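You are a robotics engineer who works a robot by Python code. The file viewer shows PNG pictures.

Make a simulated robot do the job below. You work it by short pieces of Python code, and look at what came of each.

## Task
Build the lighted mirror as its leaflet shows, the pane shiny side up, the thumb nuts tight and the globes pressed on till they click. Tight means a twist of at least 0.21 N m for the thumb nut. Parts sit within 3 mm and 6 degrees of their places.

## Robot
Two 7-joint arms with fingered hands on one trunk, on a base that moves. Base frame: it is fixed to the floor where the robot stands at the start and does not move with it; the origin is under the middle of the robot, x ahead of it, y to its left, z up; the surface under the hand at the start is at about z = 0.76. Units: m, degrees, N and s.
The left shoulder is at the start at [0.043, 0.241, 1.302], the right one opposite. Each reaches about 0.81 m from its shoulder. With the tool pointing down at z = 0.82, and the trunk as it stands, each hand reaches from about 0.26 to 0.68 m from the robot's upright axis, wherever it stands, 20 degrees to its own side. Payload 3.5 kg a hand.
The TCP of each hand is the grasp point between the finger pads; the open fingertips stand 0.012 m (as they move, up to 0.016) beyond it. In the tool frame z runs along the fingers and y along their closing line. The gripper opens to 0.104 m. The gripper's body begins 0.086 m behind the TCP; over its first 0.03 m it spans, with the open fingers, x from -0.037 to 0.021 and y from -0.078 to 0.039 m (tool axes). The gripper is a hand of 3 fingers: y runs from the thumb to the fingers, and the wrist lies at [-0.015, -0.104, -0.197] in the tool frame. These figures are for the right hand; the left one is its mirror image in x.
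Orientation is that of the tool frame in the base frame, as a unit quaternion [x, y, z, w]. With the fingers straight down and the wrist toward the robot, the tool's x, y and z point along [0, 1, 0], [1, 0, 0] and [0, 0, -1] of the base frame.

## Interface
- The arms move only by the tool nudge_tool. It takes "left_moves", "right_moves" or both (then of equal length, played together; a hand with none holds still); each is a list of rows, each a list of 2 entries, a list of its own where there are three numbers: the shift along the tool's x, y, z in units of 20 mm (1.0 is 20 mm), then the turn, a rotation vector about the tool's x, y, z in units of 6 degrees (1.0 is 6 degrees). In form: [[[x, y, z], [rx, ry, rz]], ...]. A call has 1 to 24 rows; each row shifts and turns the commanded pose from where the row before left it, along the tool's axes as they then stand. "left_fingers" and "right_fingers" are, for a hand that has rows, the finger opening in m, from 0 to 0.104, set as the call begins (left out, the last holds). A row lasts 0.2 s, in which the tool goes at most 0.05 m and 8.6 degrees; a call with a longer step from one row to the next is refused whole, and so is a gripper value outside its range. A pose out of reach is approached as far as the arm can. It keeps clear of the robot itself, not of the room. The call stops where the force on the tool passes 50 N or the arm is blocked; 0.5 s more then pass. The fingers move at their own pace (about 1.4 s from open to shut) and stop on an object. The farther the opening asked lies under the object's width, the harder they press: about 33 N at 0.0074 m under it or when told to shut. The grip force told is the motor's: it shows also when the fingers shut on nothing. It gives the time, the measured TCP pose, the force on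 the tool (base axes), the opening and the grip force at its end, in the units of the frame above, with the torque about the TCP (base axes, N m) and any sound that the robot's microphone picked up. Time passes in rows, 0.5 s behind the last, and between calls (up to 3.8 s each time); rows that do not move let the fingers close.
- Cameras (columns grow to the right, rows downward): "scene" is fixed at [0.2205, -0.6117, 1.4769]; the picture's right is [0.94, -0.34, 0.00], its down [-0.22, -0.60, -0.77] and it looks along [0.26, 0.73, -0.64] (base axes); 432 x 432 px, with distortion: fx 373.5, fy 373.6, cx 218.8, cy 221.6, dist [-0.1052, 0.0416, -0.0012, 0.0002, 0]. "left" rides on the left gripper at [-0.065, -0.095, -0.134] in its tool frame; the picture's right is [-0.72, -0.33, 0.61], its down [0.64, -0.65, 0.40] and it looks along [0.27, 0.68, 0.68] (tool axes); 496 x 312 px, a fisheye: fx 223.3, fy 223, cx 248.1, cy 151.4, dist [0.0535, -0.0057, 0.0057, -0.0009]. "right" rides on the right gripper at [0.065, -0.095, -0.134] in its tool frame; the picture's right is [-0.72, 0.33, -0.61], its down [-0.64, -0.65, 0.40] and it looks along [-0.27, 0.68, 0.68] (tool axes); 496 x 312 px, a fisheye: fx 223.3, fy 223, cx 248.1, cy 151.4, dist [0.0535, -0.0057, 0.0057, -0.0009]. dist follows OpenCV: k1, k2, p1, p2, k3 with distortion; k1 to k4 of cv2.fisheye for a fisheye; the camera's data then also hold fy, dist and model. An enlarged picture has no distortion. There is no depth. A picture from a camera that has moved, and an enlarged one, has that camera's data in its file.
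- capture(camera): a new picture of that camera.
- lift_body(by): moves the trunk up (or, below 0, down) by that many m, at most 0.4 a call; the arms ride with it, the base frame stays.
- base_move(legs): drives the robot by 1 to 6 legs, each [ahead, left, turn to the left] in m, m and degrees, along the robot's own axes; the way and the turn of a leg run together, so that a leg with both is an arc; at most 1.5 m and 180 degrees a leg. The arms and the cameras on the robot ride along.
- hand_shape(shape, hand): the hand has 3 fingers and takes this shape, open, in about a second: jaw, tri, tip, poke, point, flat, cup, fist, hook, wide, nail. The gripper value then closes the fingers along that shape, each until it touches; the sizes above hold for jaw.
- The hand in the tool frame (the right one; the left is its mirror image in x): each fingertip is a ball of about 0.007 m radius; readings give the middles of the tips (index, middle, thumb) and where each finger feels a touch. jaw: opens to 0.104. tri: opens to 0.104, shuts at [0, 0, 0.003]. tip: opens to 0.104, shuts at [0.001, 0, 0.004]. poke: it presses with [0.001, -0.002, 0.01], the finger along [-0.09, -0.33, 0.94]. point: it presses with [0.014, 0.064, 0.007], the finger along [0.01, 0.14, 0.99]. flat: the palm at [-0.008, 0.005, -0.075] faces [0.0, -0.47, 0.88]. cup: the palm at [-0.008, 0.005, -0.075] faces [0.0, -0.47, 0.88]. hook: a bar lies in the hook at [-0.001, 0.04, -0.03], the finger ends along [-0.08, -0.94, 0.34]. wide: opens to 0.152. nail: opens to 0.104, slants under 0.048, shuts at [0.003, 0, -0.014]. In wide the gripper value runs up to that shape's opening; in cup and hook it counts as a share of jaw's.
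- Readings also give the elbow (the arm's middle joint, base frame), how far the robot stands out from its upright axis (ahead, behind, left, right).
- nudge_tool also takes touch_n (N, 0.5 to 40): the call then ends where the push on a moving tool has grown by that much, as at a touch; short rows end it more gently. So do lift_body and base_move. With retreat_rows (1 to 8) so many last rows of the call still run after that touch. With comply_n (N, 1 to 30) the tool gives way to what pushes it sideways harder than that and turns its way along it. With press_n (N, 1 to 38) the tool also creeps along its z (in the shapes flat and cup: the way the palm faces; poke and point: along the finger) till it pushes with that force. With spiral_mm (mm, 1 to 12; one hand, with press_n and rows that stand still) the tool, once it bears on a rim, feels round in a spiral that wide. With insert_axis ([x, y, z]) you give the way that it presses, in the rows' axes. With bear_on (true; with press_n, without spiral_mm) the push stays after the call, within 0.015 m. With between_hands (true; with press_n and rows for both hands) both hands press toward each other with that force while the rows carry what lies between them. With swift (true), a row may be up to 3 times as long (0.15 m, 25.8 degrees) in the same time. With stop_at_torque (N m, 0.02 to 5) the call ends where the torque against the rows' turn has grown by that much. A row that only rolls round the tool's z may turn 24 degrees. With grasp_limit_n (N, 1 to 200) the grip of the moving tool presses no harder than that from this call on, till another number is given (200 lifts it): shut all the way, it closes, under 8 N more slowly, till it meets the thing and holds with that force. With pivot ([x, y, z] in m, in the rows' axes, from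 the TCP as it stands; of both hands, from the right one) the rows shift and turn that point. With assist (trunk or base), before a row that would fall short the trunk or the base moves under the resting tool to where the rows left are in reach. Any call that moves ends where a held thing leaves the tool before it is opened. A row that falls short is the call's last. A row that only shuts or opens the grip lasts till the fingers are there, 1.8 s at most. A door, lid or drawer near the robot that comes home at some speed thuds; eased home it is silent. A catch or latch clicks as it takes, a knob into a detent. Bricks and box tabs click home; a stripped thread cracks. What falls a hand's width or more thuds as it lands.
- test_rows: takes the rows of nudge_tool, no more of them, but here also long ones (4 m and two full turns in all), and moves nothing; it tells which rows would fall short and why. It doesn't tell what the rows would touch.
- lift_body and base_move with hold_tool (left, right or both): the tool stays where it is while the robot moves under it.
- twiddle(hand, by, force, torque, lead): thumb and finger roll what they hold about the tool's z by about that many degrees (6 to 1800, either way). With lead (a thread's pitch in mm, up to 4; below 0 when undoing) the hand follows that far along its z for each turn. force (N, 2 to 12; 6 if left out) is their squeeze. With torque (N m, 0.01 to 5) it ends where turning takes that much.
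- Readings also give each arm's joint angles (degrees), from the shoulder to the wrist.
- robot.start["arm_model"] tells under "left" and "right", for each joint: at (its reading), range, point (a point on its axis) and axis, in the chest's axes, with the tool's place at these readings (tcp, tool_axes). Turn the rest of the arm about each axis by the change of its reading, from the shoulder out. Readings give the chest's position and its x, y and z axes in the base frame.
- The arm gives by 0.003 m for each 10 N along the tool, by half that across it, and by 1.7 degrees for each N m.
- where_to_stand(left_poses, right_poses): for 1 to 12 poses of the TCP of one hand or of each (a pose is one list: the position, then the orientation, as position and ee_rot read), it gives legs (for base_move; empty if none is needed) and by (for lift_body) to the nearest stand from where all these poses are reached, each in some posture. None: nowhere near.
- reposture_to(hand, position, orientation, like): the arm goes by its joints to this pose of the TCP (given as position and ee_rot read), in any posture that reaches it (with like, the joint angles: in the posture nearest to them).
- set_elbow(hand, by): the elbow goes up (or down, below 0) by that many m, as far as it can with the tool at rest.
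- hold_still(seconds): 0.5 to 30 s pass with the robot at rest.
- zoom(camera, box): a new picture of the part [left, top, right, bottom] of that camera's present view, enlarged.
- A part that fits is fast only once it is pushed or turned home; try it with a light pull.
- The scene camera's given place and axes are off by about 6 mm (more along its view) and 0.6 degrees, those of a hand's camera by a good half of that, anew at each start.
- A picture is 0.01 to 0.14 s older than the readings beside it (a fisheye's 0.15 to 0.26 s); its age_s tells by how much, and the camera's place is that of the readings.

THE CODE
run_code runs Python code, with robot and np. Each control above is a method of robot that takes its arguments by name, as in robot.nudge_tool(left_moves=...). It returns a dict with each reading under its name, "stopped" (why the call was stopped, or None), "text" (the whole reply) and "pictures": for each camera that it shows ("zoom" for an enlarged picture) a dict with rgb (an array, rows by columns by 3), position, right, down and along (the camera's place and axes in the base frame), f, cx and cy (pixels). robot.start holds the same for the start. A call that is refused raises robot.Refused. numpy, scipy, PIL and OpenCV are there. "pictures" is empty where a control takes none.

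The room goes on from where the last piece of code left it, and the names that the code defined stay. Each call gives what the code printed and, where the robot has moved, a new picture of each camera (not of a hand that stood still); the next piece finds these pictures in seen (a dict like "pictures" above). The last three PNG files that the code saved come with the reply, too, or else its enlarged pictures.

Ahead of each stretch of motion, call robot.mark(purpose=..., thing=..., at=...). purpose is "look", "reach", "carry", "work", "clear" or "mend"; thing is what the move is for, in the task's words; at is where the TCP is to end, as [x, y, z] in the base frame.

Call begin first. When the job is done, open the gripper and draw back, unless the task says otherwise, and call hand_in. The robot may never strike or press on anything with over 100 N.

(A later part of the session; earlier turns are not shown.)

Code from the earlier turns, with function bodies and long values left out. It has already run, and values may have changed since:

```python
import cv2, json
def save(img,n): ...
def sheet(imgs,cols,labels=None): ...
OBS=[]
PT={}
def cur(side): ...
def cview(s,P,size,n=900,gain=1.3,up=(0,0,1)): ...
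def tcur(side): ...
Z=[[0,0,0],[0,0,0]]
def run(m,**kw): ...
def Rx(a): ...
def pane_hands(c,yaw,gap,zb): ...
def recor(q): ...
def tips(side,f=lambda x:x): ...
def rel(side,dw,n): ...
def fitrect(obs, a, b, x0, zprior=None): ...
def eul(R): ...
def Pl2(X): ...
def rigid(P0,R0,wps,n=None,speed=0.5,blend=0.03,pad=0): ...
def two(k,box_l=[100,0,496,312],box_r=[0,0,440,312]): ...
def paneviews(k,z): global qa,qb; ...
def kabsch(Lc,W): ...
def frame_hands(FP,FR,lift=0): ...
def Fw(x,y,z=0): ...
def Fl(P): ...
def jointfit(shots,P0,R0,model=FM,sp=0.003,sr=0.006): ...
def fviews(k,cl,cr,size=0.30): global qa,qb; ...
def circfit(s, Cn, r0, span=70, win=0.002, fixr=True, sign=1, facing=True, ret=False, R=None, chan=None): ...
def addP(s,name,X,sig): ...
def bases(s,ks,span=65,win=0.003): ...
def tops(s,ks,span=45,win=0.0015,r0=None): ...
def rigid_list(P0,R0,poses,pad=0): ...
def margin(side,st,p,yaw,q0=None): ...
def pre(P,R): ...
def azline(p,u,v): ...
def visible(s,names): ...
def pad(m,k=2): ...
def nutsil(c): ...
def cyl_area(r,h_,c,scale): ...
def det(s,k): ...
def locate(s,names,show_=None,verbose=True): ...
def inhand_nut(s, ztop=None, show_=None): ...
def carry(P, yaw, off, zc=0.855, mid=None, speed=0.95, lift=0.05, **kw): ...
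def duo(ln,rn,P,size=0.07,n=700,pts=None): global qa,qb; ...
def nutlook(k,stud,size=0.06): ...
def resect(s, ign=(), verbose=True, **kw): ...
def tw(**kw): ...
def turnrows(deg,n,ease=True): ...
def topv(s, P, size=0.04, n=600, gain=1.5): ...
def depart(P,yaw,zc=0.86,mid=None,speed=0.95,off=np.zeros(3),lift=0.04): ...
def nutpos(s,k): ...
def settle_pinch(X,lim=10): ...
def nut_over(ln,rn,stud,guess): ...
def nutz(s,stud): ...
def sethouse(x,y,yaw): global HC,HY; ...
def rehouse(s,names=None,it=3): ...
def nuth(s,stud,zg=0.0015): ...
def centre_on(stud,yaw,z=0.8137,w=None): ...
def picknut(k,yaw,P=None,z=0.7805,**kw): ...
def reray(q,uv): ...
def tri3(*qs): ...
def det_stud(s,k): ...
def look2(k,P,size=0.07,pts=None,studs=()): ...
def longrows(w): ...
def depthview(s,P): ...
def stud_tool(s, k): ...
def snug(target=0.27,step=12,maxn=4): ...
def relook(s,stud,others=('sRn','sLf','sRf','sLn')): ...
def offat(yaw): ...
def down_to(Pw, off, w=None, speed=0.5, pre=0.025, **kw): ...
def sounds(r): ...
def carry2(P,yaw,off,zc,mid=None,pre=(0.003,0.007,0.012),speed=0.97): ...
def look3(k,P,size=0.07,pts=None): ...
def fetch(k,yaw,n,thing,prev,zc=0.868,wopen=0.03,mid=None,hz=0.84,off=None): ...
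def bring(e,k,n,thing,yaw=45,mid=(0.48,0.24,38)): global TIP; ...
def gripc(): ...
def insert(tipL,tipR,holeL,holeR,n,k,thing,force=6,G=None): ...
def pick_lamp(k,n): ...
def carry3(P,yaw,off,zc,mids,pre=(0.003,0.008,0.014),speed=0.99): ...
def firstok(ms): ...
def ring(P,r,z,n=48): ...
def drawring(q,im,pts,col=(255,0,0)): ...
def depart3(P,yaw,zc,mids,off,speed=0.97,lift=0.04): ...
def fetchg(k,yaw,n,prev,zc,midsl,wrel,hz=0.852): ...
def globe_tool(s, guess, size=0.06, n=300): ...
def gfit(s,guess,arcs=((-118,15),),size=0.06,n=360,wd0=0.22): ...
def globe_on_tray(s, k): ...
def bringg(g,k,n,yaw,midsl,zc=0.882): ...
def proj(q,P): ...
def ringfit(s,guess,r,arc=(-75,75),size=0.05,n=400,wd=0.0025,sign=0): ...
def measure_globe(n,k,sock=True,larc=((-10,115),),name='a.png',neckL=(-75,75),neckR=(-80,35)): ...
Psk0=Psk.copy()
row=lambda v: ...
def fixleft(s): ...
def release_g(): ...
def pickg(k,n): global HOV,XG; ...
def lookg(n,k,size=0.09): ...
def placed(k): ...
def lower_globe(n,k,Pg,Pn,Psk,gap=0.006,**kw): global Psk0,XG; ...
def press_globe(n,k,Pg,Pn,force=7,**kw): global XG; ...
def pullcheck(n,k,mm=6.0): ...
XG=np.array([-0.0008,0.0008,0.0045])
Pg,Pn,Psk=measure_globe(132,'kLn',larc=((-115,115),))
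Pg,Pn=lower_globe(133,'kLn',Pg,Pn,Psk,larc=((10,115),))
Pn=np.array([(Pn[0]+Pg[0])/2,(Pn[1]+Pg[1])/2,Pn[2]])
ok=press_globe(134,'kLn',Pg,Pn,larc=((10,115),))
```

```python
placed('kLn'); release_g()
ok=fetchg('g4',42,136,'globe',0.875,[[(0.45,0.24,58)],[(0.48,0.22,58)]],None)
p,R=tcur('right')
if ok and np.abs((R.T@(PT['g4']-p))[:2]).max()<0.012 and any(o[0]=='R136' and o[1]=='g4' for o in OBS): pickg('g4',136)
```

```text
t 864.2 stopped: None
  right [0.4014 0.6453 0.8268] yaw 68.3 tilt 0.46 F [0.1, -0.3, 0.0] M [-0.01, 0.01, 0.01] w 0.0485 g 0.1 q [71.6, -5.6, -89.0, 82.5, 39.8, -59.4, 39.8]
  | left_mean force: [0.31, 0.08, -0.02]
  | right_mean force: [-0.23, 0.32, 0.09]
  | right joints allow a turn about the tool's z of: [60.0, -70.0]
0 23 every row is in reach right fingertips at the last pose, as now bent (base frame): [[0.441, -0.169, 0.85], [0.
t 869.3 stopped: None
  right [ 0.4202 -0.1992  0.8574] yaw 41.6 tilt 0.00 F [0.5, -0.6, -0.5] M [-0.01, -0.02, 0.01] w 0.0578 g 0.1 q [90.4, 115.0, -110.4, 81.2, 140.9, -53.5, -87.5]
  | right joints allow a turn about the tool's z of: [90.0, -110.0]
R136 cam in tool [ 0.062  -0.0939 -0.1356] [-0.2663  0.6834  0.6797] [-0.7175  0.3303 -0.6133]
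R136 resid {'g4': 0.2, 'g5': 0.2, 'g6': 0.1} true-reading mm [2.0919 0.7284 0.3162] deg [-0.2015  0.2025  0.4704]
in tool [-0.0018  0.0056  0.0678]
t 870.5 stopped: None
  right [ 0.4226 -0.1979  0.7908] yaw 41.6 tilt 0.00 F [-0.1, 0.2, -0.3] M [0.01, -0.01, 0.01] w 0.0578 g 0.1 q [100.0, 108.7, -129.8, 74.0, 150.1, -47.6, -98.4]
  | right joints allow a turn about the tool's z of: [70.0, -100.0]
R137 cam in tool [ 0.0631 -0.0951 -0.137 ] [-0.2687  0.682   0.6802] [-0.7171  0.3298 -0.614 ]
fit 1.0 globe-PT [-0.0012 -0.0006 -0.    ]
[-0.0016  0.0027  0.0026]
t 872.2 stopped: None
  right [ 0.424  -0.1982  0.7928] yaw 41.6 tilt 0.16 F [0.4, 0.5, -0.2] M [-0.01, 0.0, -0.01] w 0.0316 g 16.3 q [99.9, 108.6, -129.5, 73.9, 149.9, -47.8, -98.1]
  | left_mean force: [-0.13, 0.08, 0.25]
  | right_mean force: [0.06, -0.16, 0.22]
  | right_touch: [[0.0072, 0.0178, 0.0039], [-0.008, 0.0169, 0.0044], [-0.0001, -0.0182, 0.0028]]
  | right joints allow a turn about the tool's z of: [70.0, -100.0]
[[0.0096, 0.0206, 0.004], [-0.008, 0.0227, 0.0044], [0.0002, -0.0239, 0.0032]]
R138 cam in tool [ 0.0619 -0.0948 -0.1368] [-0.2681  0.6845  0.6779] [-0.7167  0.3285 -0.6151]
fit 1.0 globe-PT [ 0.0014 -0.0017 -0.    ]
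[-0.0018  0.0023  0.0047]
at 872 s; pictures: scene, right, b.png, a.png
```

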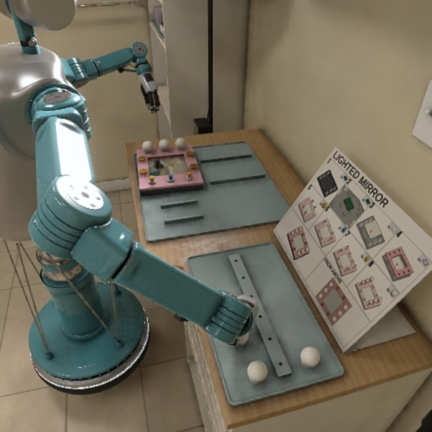

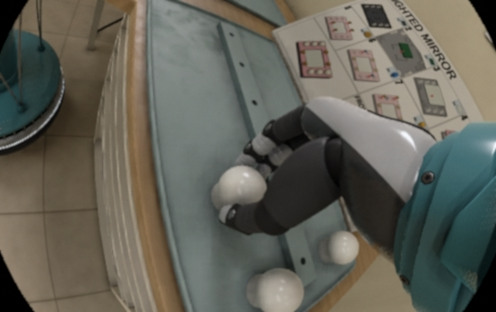

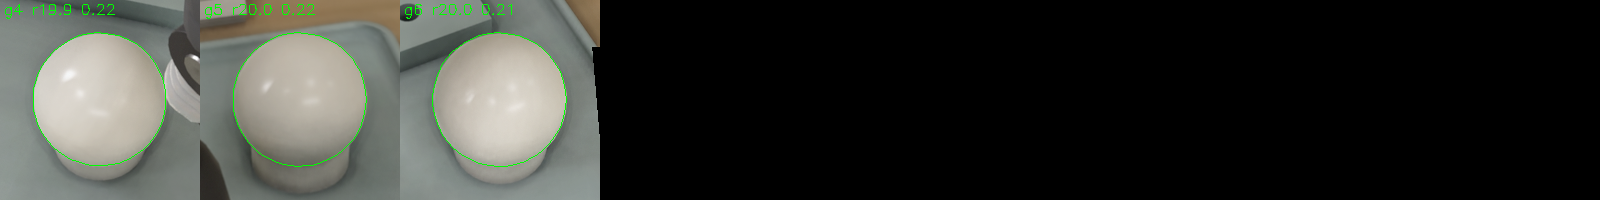

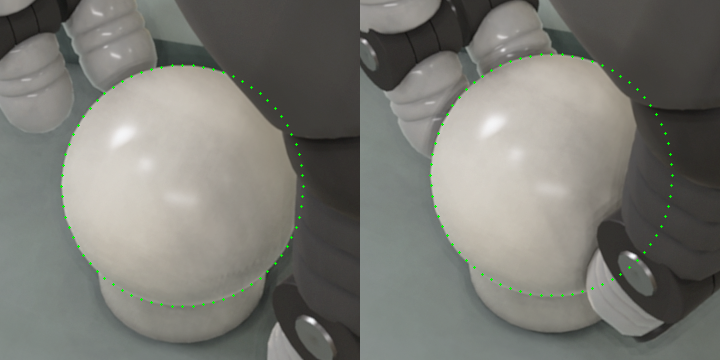

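```python
def measure_globe(n,k,sock=True,larc=((-10,115),),name='a.png',neckL=(-75,75),neckR=(-80,35)):
    ln,rn='L%d'%n,'R%d'%n
    p,R=tcur('right'); Pg=p+R@XG
    b=gfit(rn,Pg,wd0=0.15); ims=[b[2]]; e1=0
    if larc is not None:
        a=gfit(ln,Pg,larc,wd0=0.15); Pg,e1=tri3(a[:2],b[:2]); ims=[a[2],b[2]]
    else:
        o,dd=reray(*b[:2]); Pg=o+dd*(Pg[2]-o[2])/dd[2]; ims=[cview(ln,Pg-[0,0,0.02],0.08,400)['rgb'],b[2]]
    c=ringfit(ln,Pg-[0,0,0.024],0.0151,neckL,wd=0.003); d=ringfit(rn,Pg-[0,0,0.024],0.0151,neckR); Pn,e2=tri3(c[:2],d[:2])
    if larc is None: o,dd=reray(*b[:2]); Pg=o+dd*(Pn[2]+0.024-o[2])/dd[2]
    ims+=[c[2],d[2]]; Psk=PT[k].copy(); e3=0
    if sock:
        e=ringfit(ln,PT[k]-[0,0,0.0002],0.0113,(-80,80),wd=0.0015); f=ringfit(rn,PT[k]-[0,0,0.0002],0.0113,(-70,70),wd=0.002); Psk,e3=tri3(e[:2],f[:2]); ims+=[e[2],f[2]]
    save(sheet([cv2.resize(i,(400,400)) for i in ims],4 if not sock else 3),name)
    print('sphere-PT',Pg-PT[k],'neck-PT',Pn-PT[k],'socket-PT',Psk-PT[k],'err mm',np.round([e1*1e3,e2*1e3,e3*1e3],2)); print('neck-sphere',Pn-Pg,'neck-socket',Pn-Psk,'sphere in tool',R.T@(Pg-p))
    return Pg,Pn,Psk
XG=np.array([-0.001,0.0012,0.004])
bringg('g4','kRn',139,76,[[(0.46,0.2,62)],[(0.5,0.22,64)]],zc=0.876)
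Pg,Pn,Psk=measure_globe(139,'kRn',larc=None,neckL=(-80,10))
```

```text
0 20 every row is in reach right fingertips at the last pose, as now bent (base frame): [[0.366, 0.453, 0.854], [0.
t 876.4 stopped: None
  right [0.3673 0.4322 0.8575] yaw 76.1 tilt 0.34 F [-0.4, 0.4, -0.3] M [0.01, 0.01, -0.01] w 0.0287 g 15.9 q [67.8, 34.3, -86.2, 131.8, 40.5, -65.7, 36.1]
  | right_touch: [[0.0073, 0.0174, 0.0042], [-0.0087, 0.0168, 0.0038], [-0.0001, -0.0197, 0.0029]]
  | right joints allow a turn about the tool's z of: [50.0, -220.0]
L139 cam in tool [-0.0662 -0.0945 -0.1336] [0.2694 0.6836 0.6783] [-0.7189 -0.3259  0.614 ]
R139 cam in tool [ 0.0649 -0.0953 -0.1363] [-0.2684  0.6818  0.6805] [-0.7198  0.3275 -0.6121]
R139 resid {'sLn': 0.2, 'gkLn': 0.2} true-reading mm [ 0.4176 -1.1799  1.1435] deg [-0.2802  0.1063 -0.1966]
globe-socket [-0.0044  0.0002  0.0493]
sphere-PT [-0.0044 -0.0006  0.0504] neck-PT [-0.0037 -0.0008  0.0264] socket-PT [-0.0002  0.0004 -0.0002] err mm [0.   0.41 0.23]
neck-sphere [ 0.0007 -0.0002 -0.024 ] neck-socket [-0.0035 -0.0012  0.0266] sphere in tool [-0.0012  0.0005  0.0029]
at 876 s; pictures: scene, right, a.png
```

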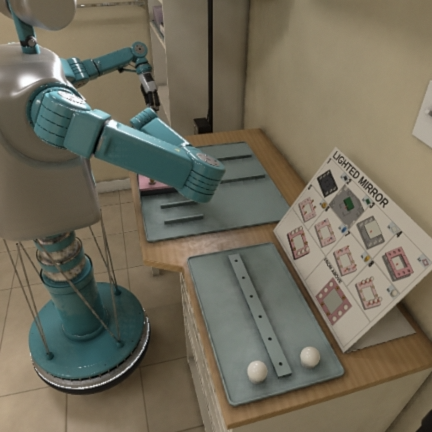

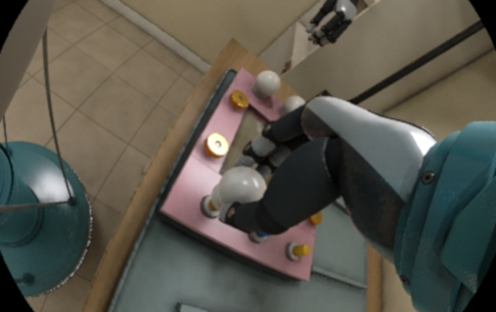

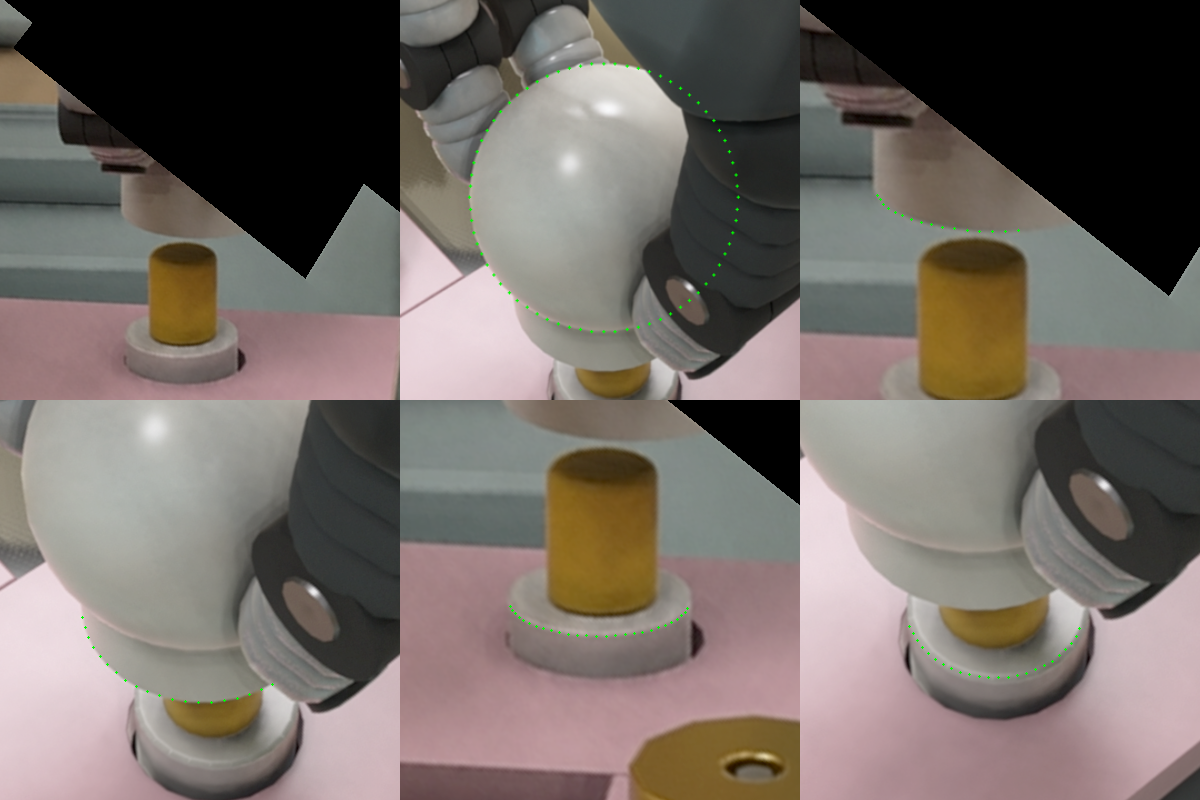

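```python
Pg,Pn=lower_globe(140,'kRn',Pg,Pn,PT['kRn']+[0.0001,0.0,-0.0003],gap=0.007,larc=None)
duo('L140','R140',PT['kRn']+[0,0,0.002],0.05,pts={'s':PT['kRn']}); import shutil; shutil.copy('a.png','c.png'); _=measure_globe(140,'kRn',sock=False,larc=None,name='b.png')
```

```text
t 877.7 stopped: None
  right [0.3729 0.4321 0.839 ] yaw 76.2 tilt 0.23 F [-0.1, -0.4, -0.4] M [0.03, 0.02, 0.0] w 0.029 g 15.8 q [65.9, 34.7, -87.2, 129.3, 38.6, -62.8, 34.5]
  | right_touch: [[0.0069, 0.0159, 0.0037], [-0.0092, 0.0172, 0.0042], [0.0, -0.0203, 0.0035]]
  | right joints allow a turn about the tool's z of: [60.0, -210.0]
L140 cam in tool [-0.0662 -0.0945 -0.1336] [0.2693 0.6837 0.6782] [-0.719  -0.3257  0.6139]
R140 cam in tool [ 0.0637 -0.0952 -0.136 ] [-0.2701  0.6831  0.6786] [-0.7181  0.3266 -0.6146]
R140 resid {'sLn': 0.3, 'sRf': 0.1, 'gkLn': 0.3} true-reading mm [ 1.3587 -0.1854  0.7507] deg [-0.1907 -0.0603 -0.1569]
globe-socket [0.0021 0.0003 0.0315]
sphere-PT [ 0.0023 -0.0001  0.0318] neck-PT [0.0026 0.     0.0078] socket-PT [0. 0. 0.] err mm [0.   0.05 0.  ]
neck-sphere [ 0.0004  0.0001 -0.024 ] neck-socket [0.0026 0.     0.0078] sphere in tool [-0.0014  0.0001  0.0026]
neck-socket [0.0025 0.     0.0081]
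sphere-PT [ 0.0023 -0.0001  0.0318] neck-PT [0.0026 0.     0.0078] socket-PT [0. 0. 0.] err mm [0.   0.05 0.  ]
neck-sphere [ 0.0004  0.0001 -0.024 ] neck-socket [0.0026 0.     0.0078] sphere in tool [-0.0014  0.0001  0.0026]
at 878 s; pictures: scene, right, a.png, c.png, b.png
```

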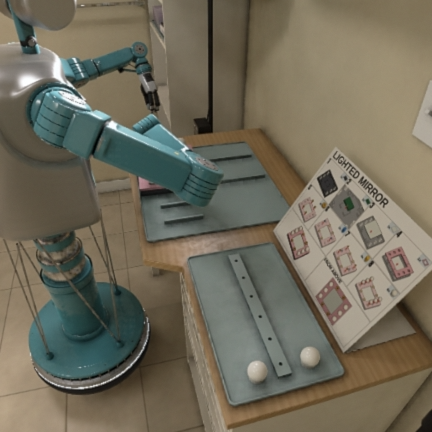

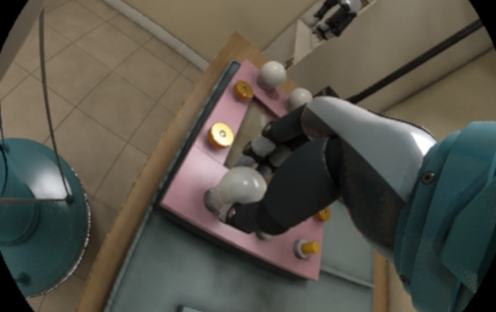

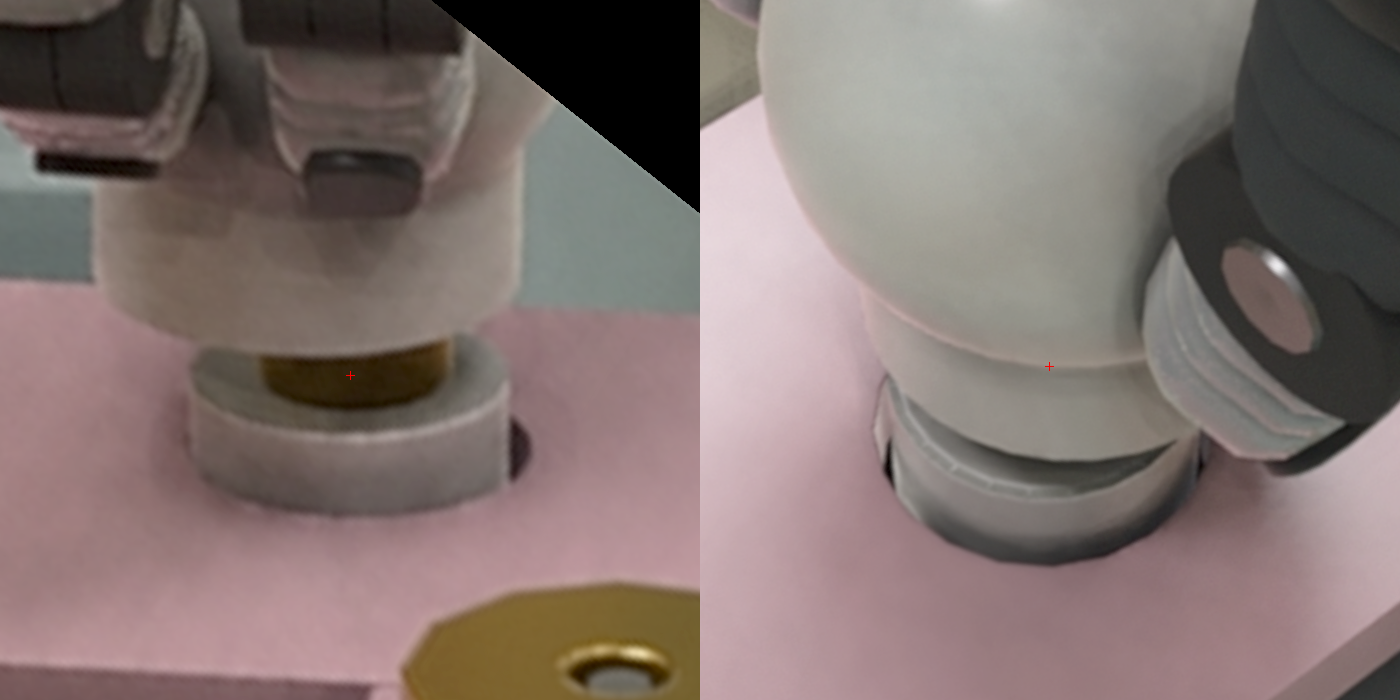

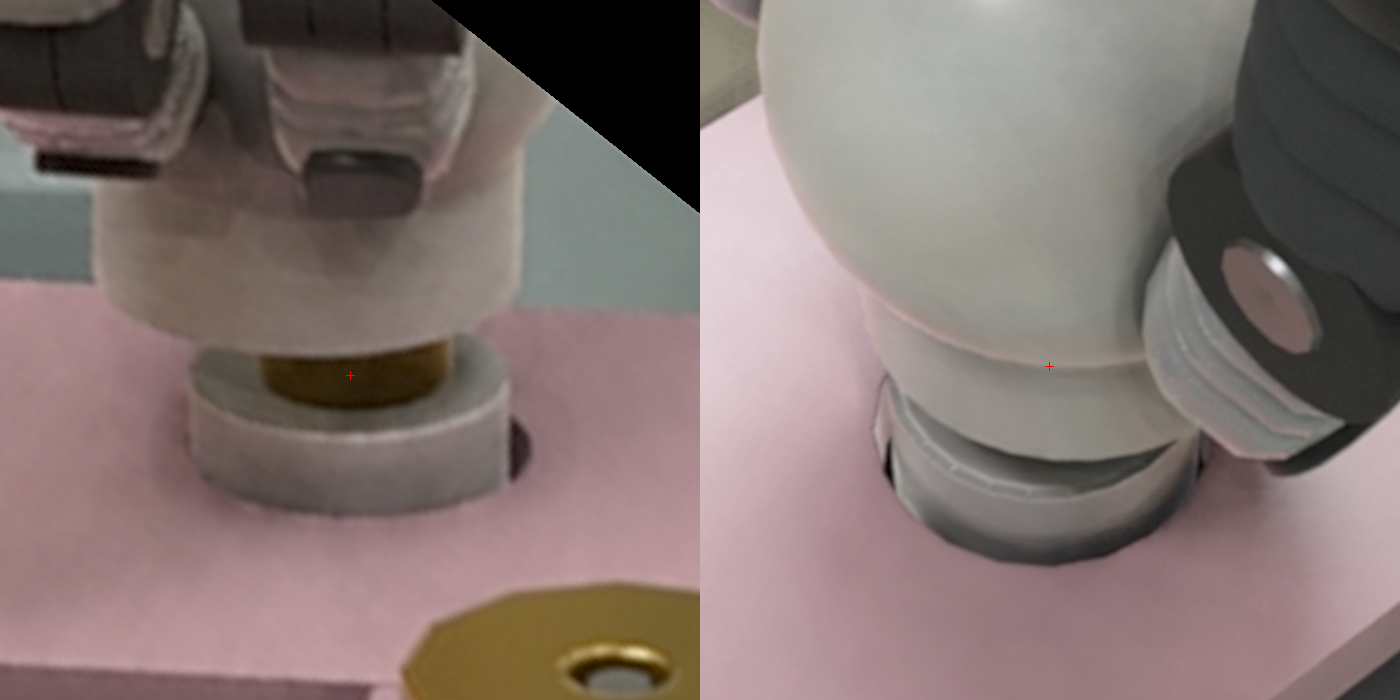

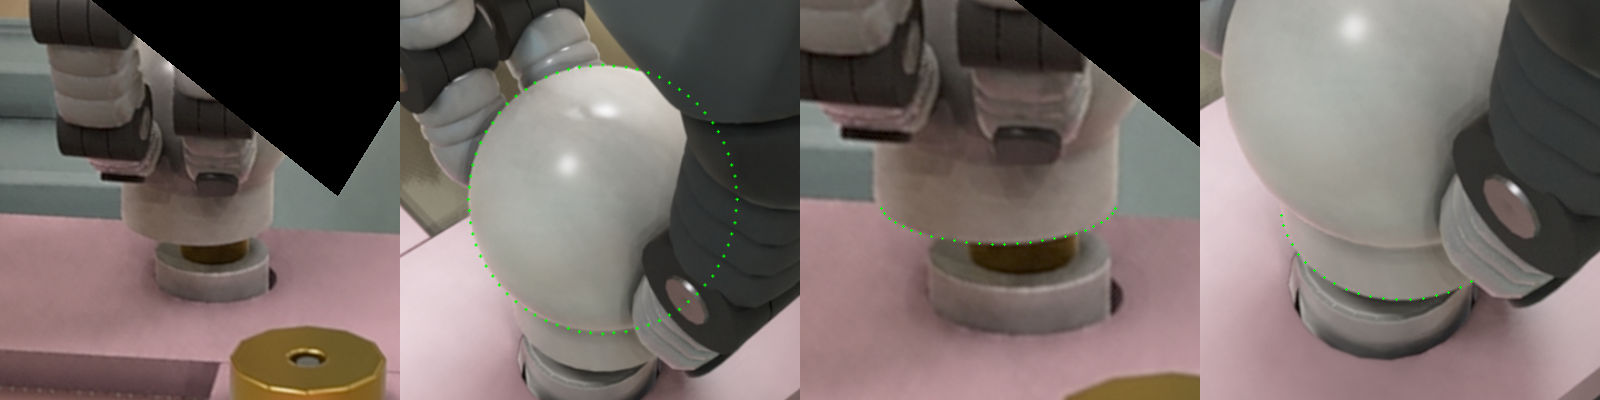

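```python
Pn=Pn+[0.0003,-0.0002,0]
def press_globe(n,k,Pg,Pn,force=7,**kw):
    global XG
    p,R=tcur('right'); XG=R.T@(Pg-p)
    d=(Psk0-Pn)*[1,1,0]; dl=cur('right')[1].T@d/0.02
    robot.mark(purpose='work',thing='globe',at=list(map(float,PT[k]+[0,0,0.022])))
    r=run({'right_moves':[row(dl)]+[Z]*(9 if Pn[2]-Psk0[2]<0.0065 else 10)},press_n=force); snd=sounds(r); print(snd)
    lookg(n,k); a,b,_=measure_globe(n,k,sock=False,name='b.png',**kw); print('neck-socket',b-Psk0)
    return bool(snd) and b[2]-PT[k][2]<-0.005
ok=press_globe(141,'kRn',Pg,Pn,larc=None)
if ok: print('pull',pullcheck(142,'kRn',6.0))
```

```text
t 880.1 stopped: None
  right [0.3702 0.4331 0.8263] yaw 76.2 tilt 0.32 F [-1.9, -0.2, 7.5] M [-0.06, 0.01, -0.02] w 0.0296 g 16.1 q [64.0, 34.5, -88.1, 128.0, 36.3, -61.5, 34.2]
  | left_mean force: [-0.12, 0.24, 0.02]
  | right_mean force: [-0.7, -0.15, 3.78]
  | right_touch: [[0.0071, 0.0156, 0.004], [-0.0088, 0.0152, 0.0039], [-0.001, -0.0196, 0.0036]]
  | right joints allow a turn about the tool's z of: [60.0, -220.0]
  | heard: snap
['heard: snap']
L141 cam in tool [-0.066  -0.0946 -0.1338] [0.2683 0.6836 0.6788] [-0.72   -0.3259  0.6128]
R141 cam in tool [ 0.0637 -0.0955 -0.1345] [-0.2714  0.6833  0.6778] [-0.7185  0.3247 -0.6151]
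R141 resid {'gkLm': 0.7, 'sLn': 0.4, 'sRf': 0.0, 'gkLn': 0.3} true-reading mm [ 1.4516 -0.9699 -0.7993] deg [-0.1288 -0.1665 -0.121 ]
globe-socket [-0.0003  0.0002  0.0176]
sphere-PT [0.0003 0.0005 0.0173] neck-PT [ 0.0005  0.0008 -0.0067] socket-PT [0. 0. 0.] err mm [0.   0.12 0.  ]
neck-sphere [ 0.0002  0.0003 -0.024 ] neck-socket [ 0.0005  0.0008 -0.0067] sphere in tool [-0.0019  0.0007  0.0029]
neck-socket [ 0.0004  0.0008 -0.0064]
t 881.4 stopped: None
  right [0.3695 0.4324 0.8269] yaw 76.1 tilt 0.26 F [-0.7, 1.5, -3.6] M [0.01, 0.03, 0.0] w 0.0289 g 15.6 q [64.1, 34.4, -87.9, 128.3, 36.4, -62.1, 34.4]
  | left_mean force: [-0.41, 0.09, 0.1]
  | right_mean force: [0.27, 1.63, -3.61]
  | right_touch: [[0.0068, 0.0158, 0.0032], [-0.0091, 0.0174, 0.0045], [-0.001, -0.0198, 0.0031]]
  | right joints allow a turn about the tool's z of: [60.0, -220.0]
[]
pull -3.61
at 881 s; pictures: scene, right, b.png
```

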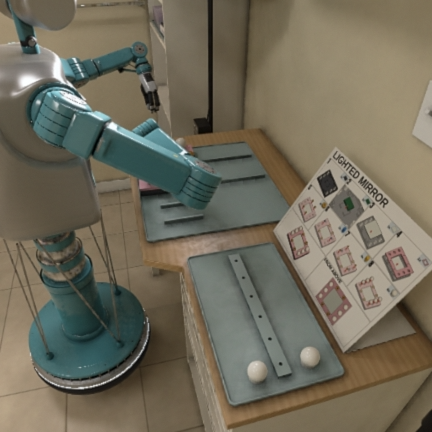

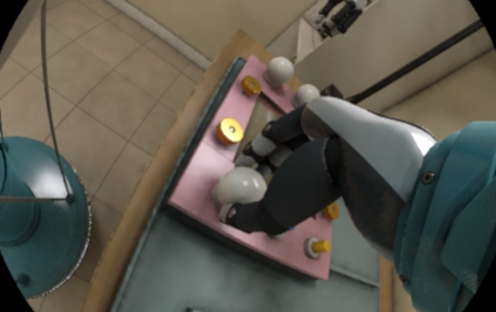

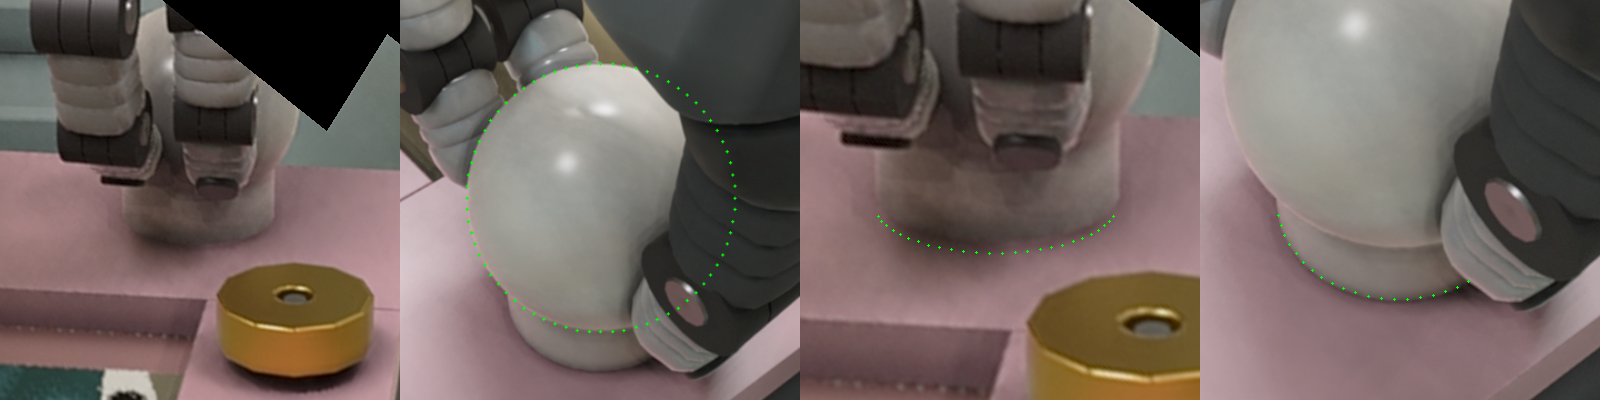

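```python
placed('kRn'); release_g()
GL=np.array([-0.0003,0.0022,0.005])
ok=fetchg('g6',18,143,'globe',0.872,[[(0.46,0.2,56)],[(0.5,0.2,56)],[(0.5,0.28,64)]],None)
p,R=tcur('right')
if ok and np.abs((R.T@(PT['g6']-p))[:2]).max()<0.012 and any(o[0]=='R143' and o[1]=='g6' for o in OBS): pickg('g6',143)
```

```text
t 882.5 stopped: None
  right [0.3699 0.4319 0.825 ] yaw 76.1 tilt 0.34 F [-0.3, -0.6, -0.4] M [0.02, -0.03, -0.01] w 0.048 g 0.0 q [64.0, 34.6, -88.0, 128.3, 36.2, -61.9, 34.3]
  | left_mean force: [0.23, -0.23, 0.18]
  | right_mean force: [0.27, 0.61, 0.2]
  | right joints allow a turn about the tool's z of: [60.0, -220.0]
0 20 every row is in reach right fingertips at the last pose, as now bent (base frame): [[0.458, -0.27, 0.847], [0.
t 886.8 stopped: None
  right [ 0.43   -0.2863  0.8515] yaw 18.3 tilt 0.11 F [0.2, 0.8, 0.7] M [-0.01, -0.01, -0.01] w 0.0576 g 0.1 q [97.4, 112.1, -116.8, 64.5, 144.2, -49.4, -78.1]
  | right joints allow a turn about the tool's z of: [40.0, -30.0]
R143 cam in tool [ 0.0628 -0.0937 -0.1362] [-0.2708  0.6838  0.6776] [-0.719   0.3243 -0.6147]
R143 resid {'g6': 0.1} true-reading mm [0.828  1.2141 0.5861] deg [ 0.0518  0.1462 -0.187 ]
in tool [-0.0027 -0.0026  0.0622]
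t 888.1 stopped: None
  right [ 0.4251 -0.2914  0.7951] yaw 18.3 tilt 0.11 F [-0.7, -0.5, -0.3] M [0.0, -0.01, -0.01] w 0.0576 g 0.0 q [122.8, 111.7, -139.4, 55.4, 140.4, -50.1, -83.0]
  | right joints allow a turn about the tool's z of: [40.0, -10.0]
R144 cam in tool [ 0.0638 -0.0937 -0.1371] [-0.2715  0.6838  0.6773] [-0.7184  0.3244 -0.6154]
fit 1.0 globe-PT [-0.0015  0.0003 -0.    ]
[0.0007 0.0023 0.0068]
t 889.8 stopped: None
  right [ 0.4245 -0.2908  0.7942] yaw 18.1 tilt 0.16 F [-0.2, -0.2, 0.1] M [-0.01, -0.02, -0.02] w 0.0299 g 11.5 q [123.2, 111.8, -139.9, 55.4, 140.5, -49.9, -83.2]
  | left_mean force: [-0.12, -0.15, -0.18]
  | right_mean force: [-0.05, 0.17, 0.01]
  | right_touch: [[0.007, 0.0166, 0.0041], [-0.0056, 0.016, 0.0039], [-0.0008, -0.0205, 0.0033]]
  | right joints allow a turn about the tool's z of: [40.0, -10.0]
[[0.0087, 0.0221, 0.0036], [-0.0088, 0.0201, 0.0038], [0.0006, -0.0259, 0.0029]]
R145 cam in tool [ 0.0636 -0.0934 -0.1366] [-0.2672  0.6849  0.6778] [-0.7179  0.3277 -0.6142]
fit 0.93 globe-PT [-0.003   0.0007 -0.    ]
[0.0003 0.0009 0.0053]
at 890 s; pictures: scene, right, b.png, a.png
```

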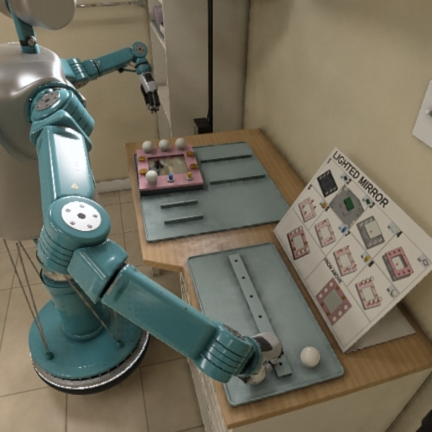

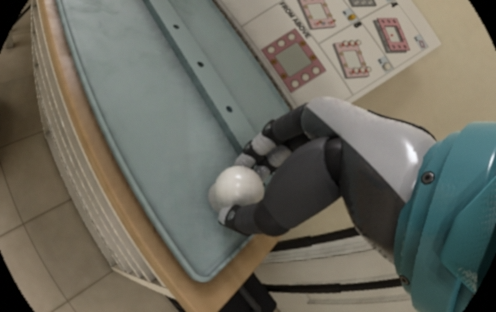

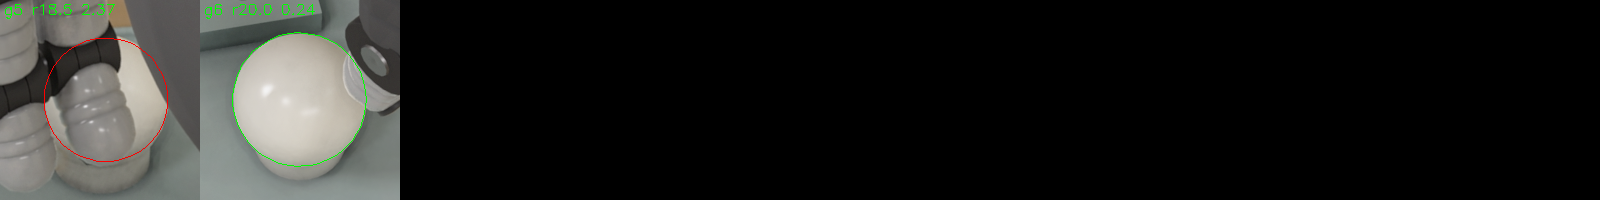

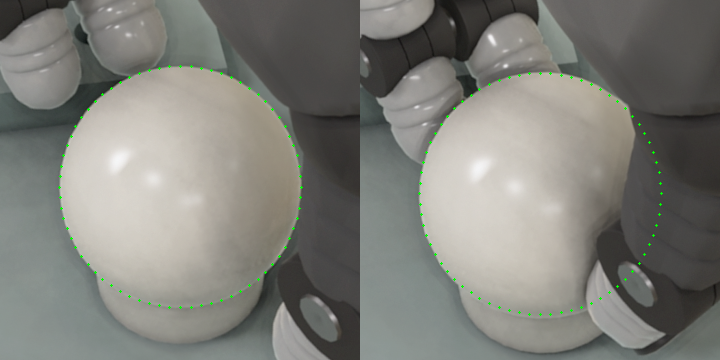

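```python
XG=np.array([-0.0002,0.0003,0.004])
bringg('g6','kRm',146,76,[[(0.48,0.2,56)],[(0.5,0.22,58)]],zc=0.876)
Pg,Pn,Psk=measure_globe(146,'kRm',larc=None)
```

```text
0 22 every row is in reach right fingertips at the last pose, as now bent (base frame): [[0.43, 0.447, 0.853], [0.4
t 894.7 stopped: None
  right [0.4313 0.4258 0.8575] yaw 76.1 tilt 0.23 F [0.2, -0.1, -0.3] M [0.0, -0.01, 0.02] w 0.0297 g 16.1 q [82.3, 37.8, -96.1, 122.3, 51.5, -50.7, 31.7]
  | right_touch: [[0.0067, 0.0174, 0.0043], [-0.0061, 0.0167, 0.0034], [0.0007, -0.0199, 0.0022]]
  | right joints allow a turn about the tool's z of: [130.0, -200.0]
L146 cam in tool [-0.0662 -0.0945 -0.1336] [0.2694 0.6837 0.6782] [-0.719  -0.3257  0.614 ]
R146 cam in tool [ 0.0632 -0.0957 -0.1378] [-0.268   0.6838  0.6787] [-0.7188  0.3271 -0.6135]
R146 resid {'gkRn': 0.6, 'sLn': 0.4, 'sRn': 1.0, 'gkLn': 0.2} true-reading mm [ 0.9146 -2.8998  1.4208] deg [-0.311   0.1395 -0.1168]
globe-socket [-0.0024 -0.0005  0.0495]
sphere-PT [-0.003  -0.0005  0.0494] neck-PT [-0.0028 -0.0009  0.0254] socket-PT [ 0.0001 -0.0007 -0.0006] err mm [0.   0.14 0.07]
neck-sphere [ 0.0002 -0.0004 -0.024 ] neck-socket [-0.0028 -0.0002  0.026 ] sphere in tool [0.0004 0.0002 0.0041]
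at 895 s; pictures: scene, right, a.png
```

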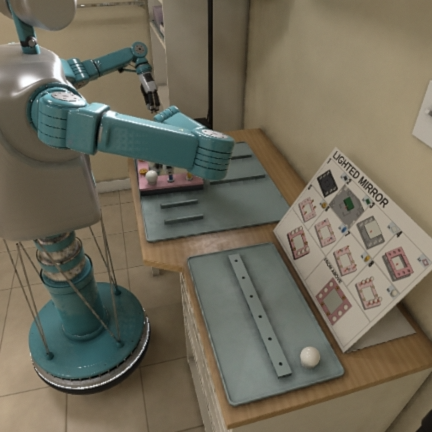

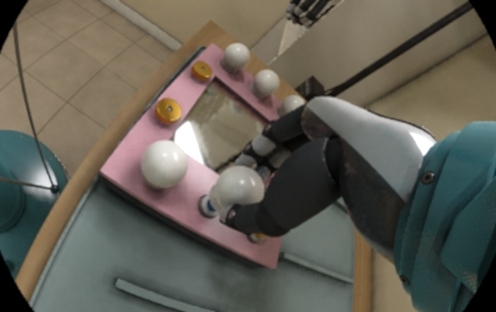

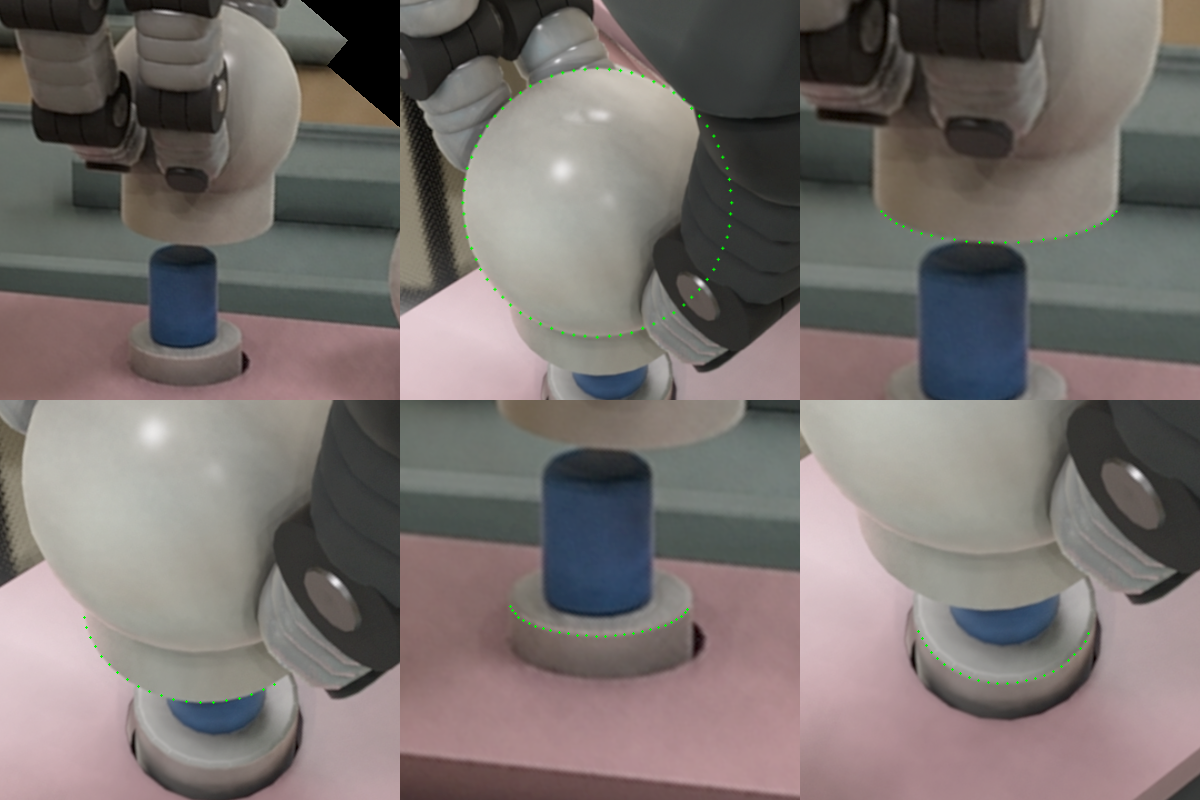

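```python
Pn_=Psk+(Pn-Psk)*[0.6,0.6,1]
Pg,Pn=lower_globe(147,'kRm',Pg,Pn_,Psk,gap=0.007,larc=None)
duo('L147','R147',PT['kRm']+[0,0,0.002],0.05,pts={'s':PT['kRm']})
```

```text
t 896.1 stopped: None
  right [0.4351 0.4231 0.8381] yaw 76.1 tilt 0.23 F [0.3, -0.2, -0.2] M [0.0, 0.01, 0.0] w 0.0297 g 15.7 q [80.1, 37.7, -97.0, 119.9, 49.6, -48.5, 30.3]
  | right_touch: [[0.0063, 0.0164, 0.0038], [-0.0061, 0.016, 0.0037], [-0.0001, -0.0193, 0.0024]]
  | right joints allow a turn about the tool's z of: [80.0, -190.0]
L147 cam in tool [-0.0663 -0.0946 -0.1337] [0.2694 0.6837 0.6782] [-0.719  -0.3257  0.6139]
R147 cam in tool [ 0.063  -0.0947 -0.1365] [-0.2672  0.6831  0.6797] [-0.7193  0.328  -0.6124]
R147 resid {'sLn': 0.2, 'sRn': 0.1, 'gkLm': 0.1} true-reading mm [ 1.7667 -0.3981  0.9996] deg [-0.245   0.1073 -0.0603]
globe-socket [ 0.0017 -0.0007  0.0296]
sphere-PT [ 0.0011 -0.0013  0.0307] neck-PT [ 0.0014 -0.0016  0.0067] socket-PT [0. 0. 0.] err mm [0.   0.05 0.  ]
neck-sphere [ 0.0004 -0.0002 -0.024 ] neck-socket [ 0.0014 -0.0016  0.0067] sphere in tool [ 0.0008 -0.0006  0.003 ]
neck-socket [ 0.0014 -0.0009  0.0073]
at 896 s; pictures: scene, right, a.png
```

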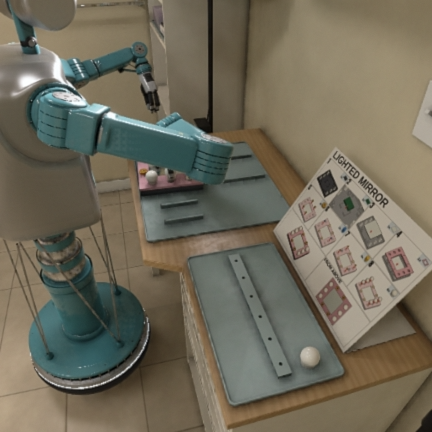

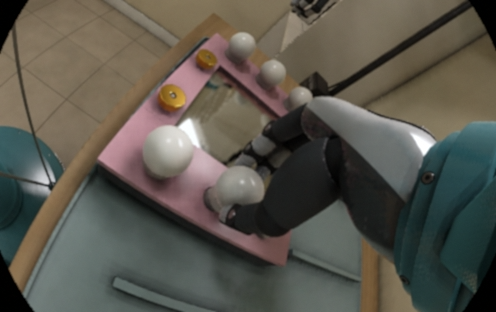

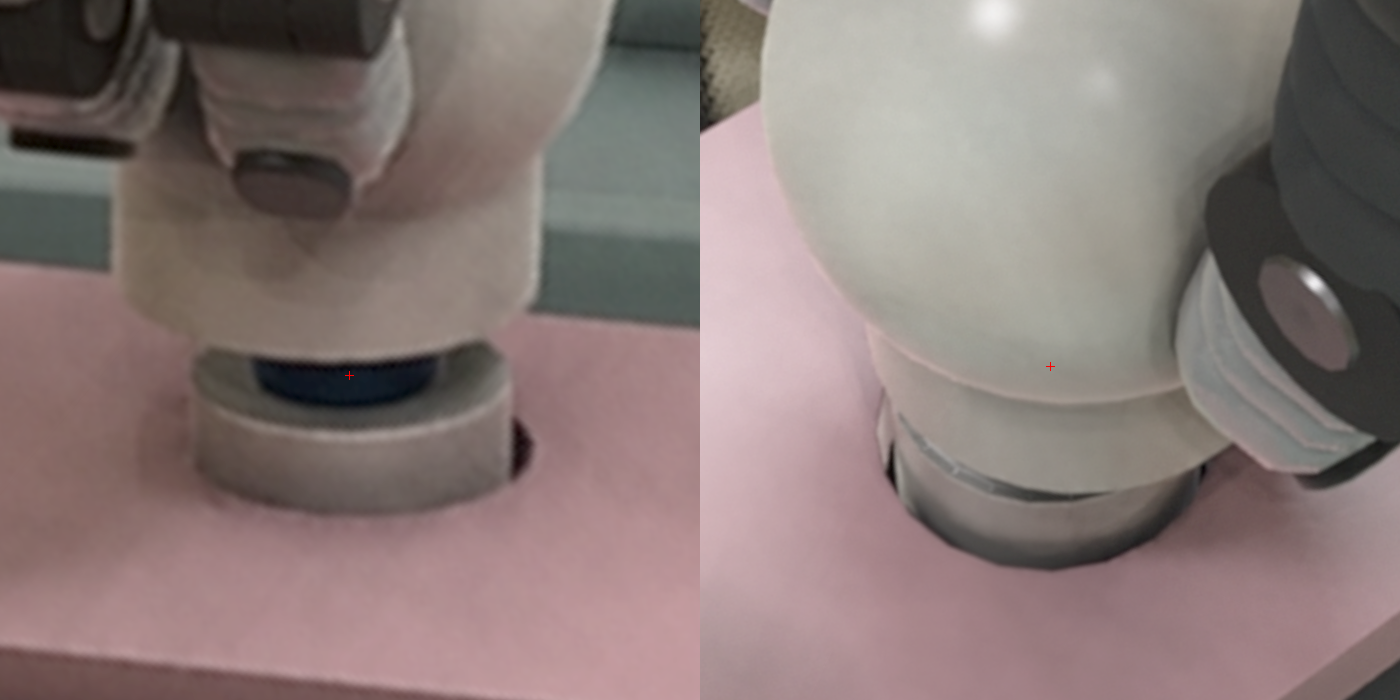

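```python
Psk0=PT['kRm']+[-0.0002,-0.0002,-0.0003]
ok=press_globe(148,'kRm',Pg,Pn,larc=None)
if ok: print('pull',pullcheck(149,'kRm',6.0))
```

```text
t 898.6 stopped: None
  right [0.4332 0.4251 0.8264] yaw 76.1 tilt 0.47 F [1.1, 1.6, 6.7] M [-0.02, 0.0, 0.01] w 0.0292 g 16.3 q [78.2, 37.2, -97.3, 118.7, 47.5, -47.6, 30.4]
  | left_mean force: [0.08, -0.12, 0.04]
  | right_mean force: [0.26, -0.84, 4.19]
  | right_touch: [[0.0065, 0.0175, 0.004], [-0.006, 0.0157, 0.0043], [-0.0005, -0.0216, 0.0028]]
  | right joints allow a turn about the tool's z of: [80.0, -190.0]
  | heard: snap
['heard: snap']
L148 cam in tool [-0.066  -0.0945 -0.1338] [0.2683 0.6835 0.6789] [-0.7201 -0.3259  0.6127]
R148 cam in tool [ 0.0623 -0.0947 -0.1355] [-0.2673  0.6836  0.6791] [-0.7204  0.3263 -0.612 ]
R148 resid {'gkLn': 0.3, 'sLn': 0.4, 'sRn': 0.1} true-reading mm [ 2.0989 -0.8342 -0.18  ] deg [-0.1324  0.1599 -0.0703]
globe-socket [-0.0005  0.0002  0.0178]
sphere-PT [0.0003 0.0003 0.0172] neck-PT [ 0.0004  0.0005 -0.0068] socket-PT [0. 0. 0.] err mm [0.   0.11 0.  ]
neck-sphere [ 0.      0.0002 -0.024 ] neck-socket [ 0.0004  0.0005 -0.0068] sphere in tool [ 0.     -0.0003  0.0036]
neck-socket [ 0.0006  0.0007 -0.0065]
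t 899.9 stopped: None
  right [0.4347 0.425  0.8273] yaw 76.1 tilt 0.34 F [1.0, 0.4, -2.6] M [0.0, 0.0, 0.05] w 0.0284 g 16.0 q [78.4, 37.3, -97.2, 118.9, 47.9, -47.8, 30.3]
  | left_mean force: [-0.17, 0.27, -0.05]
  | right_mean force: [1.1, 0.88, -1.94]
  | right_touch: [[0.0072, 0.0172, 0.0048], [-0.0063, 0.0165, 0.0048], [0.0005, -0.0191, 0.0025]]
  | right joints allow a turn about the tool's z of: [80.0, -190.0]
[]
pull -1.94
at 900 s; pictures: scene, right, b.png
```

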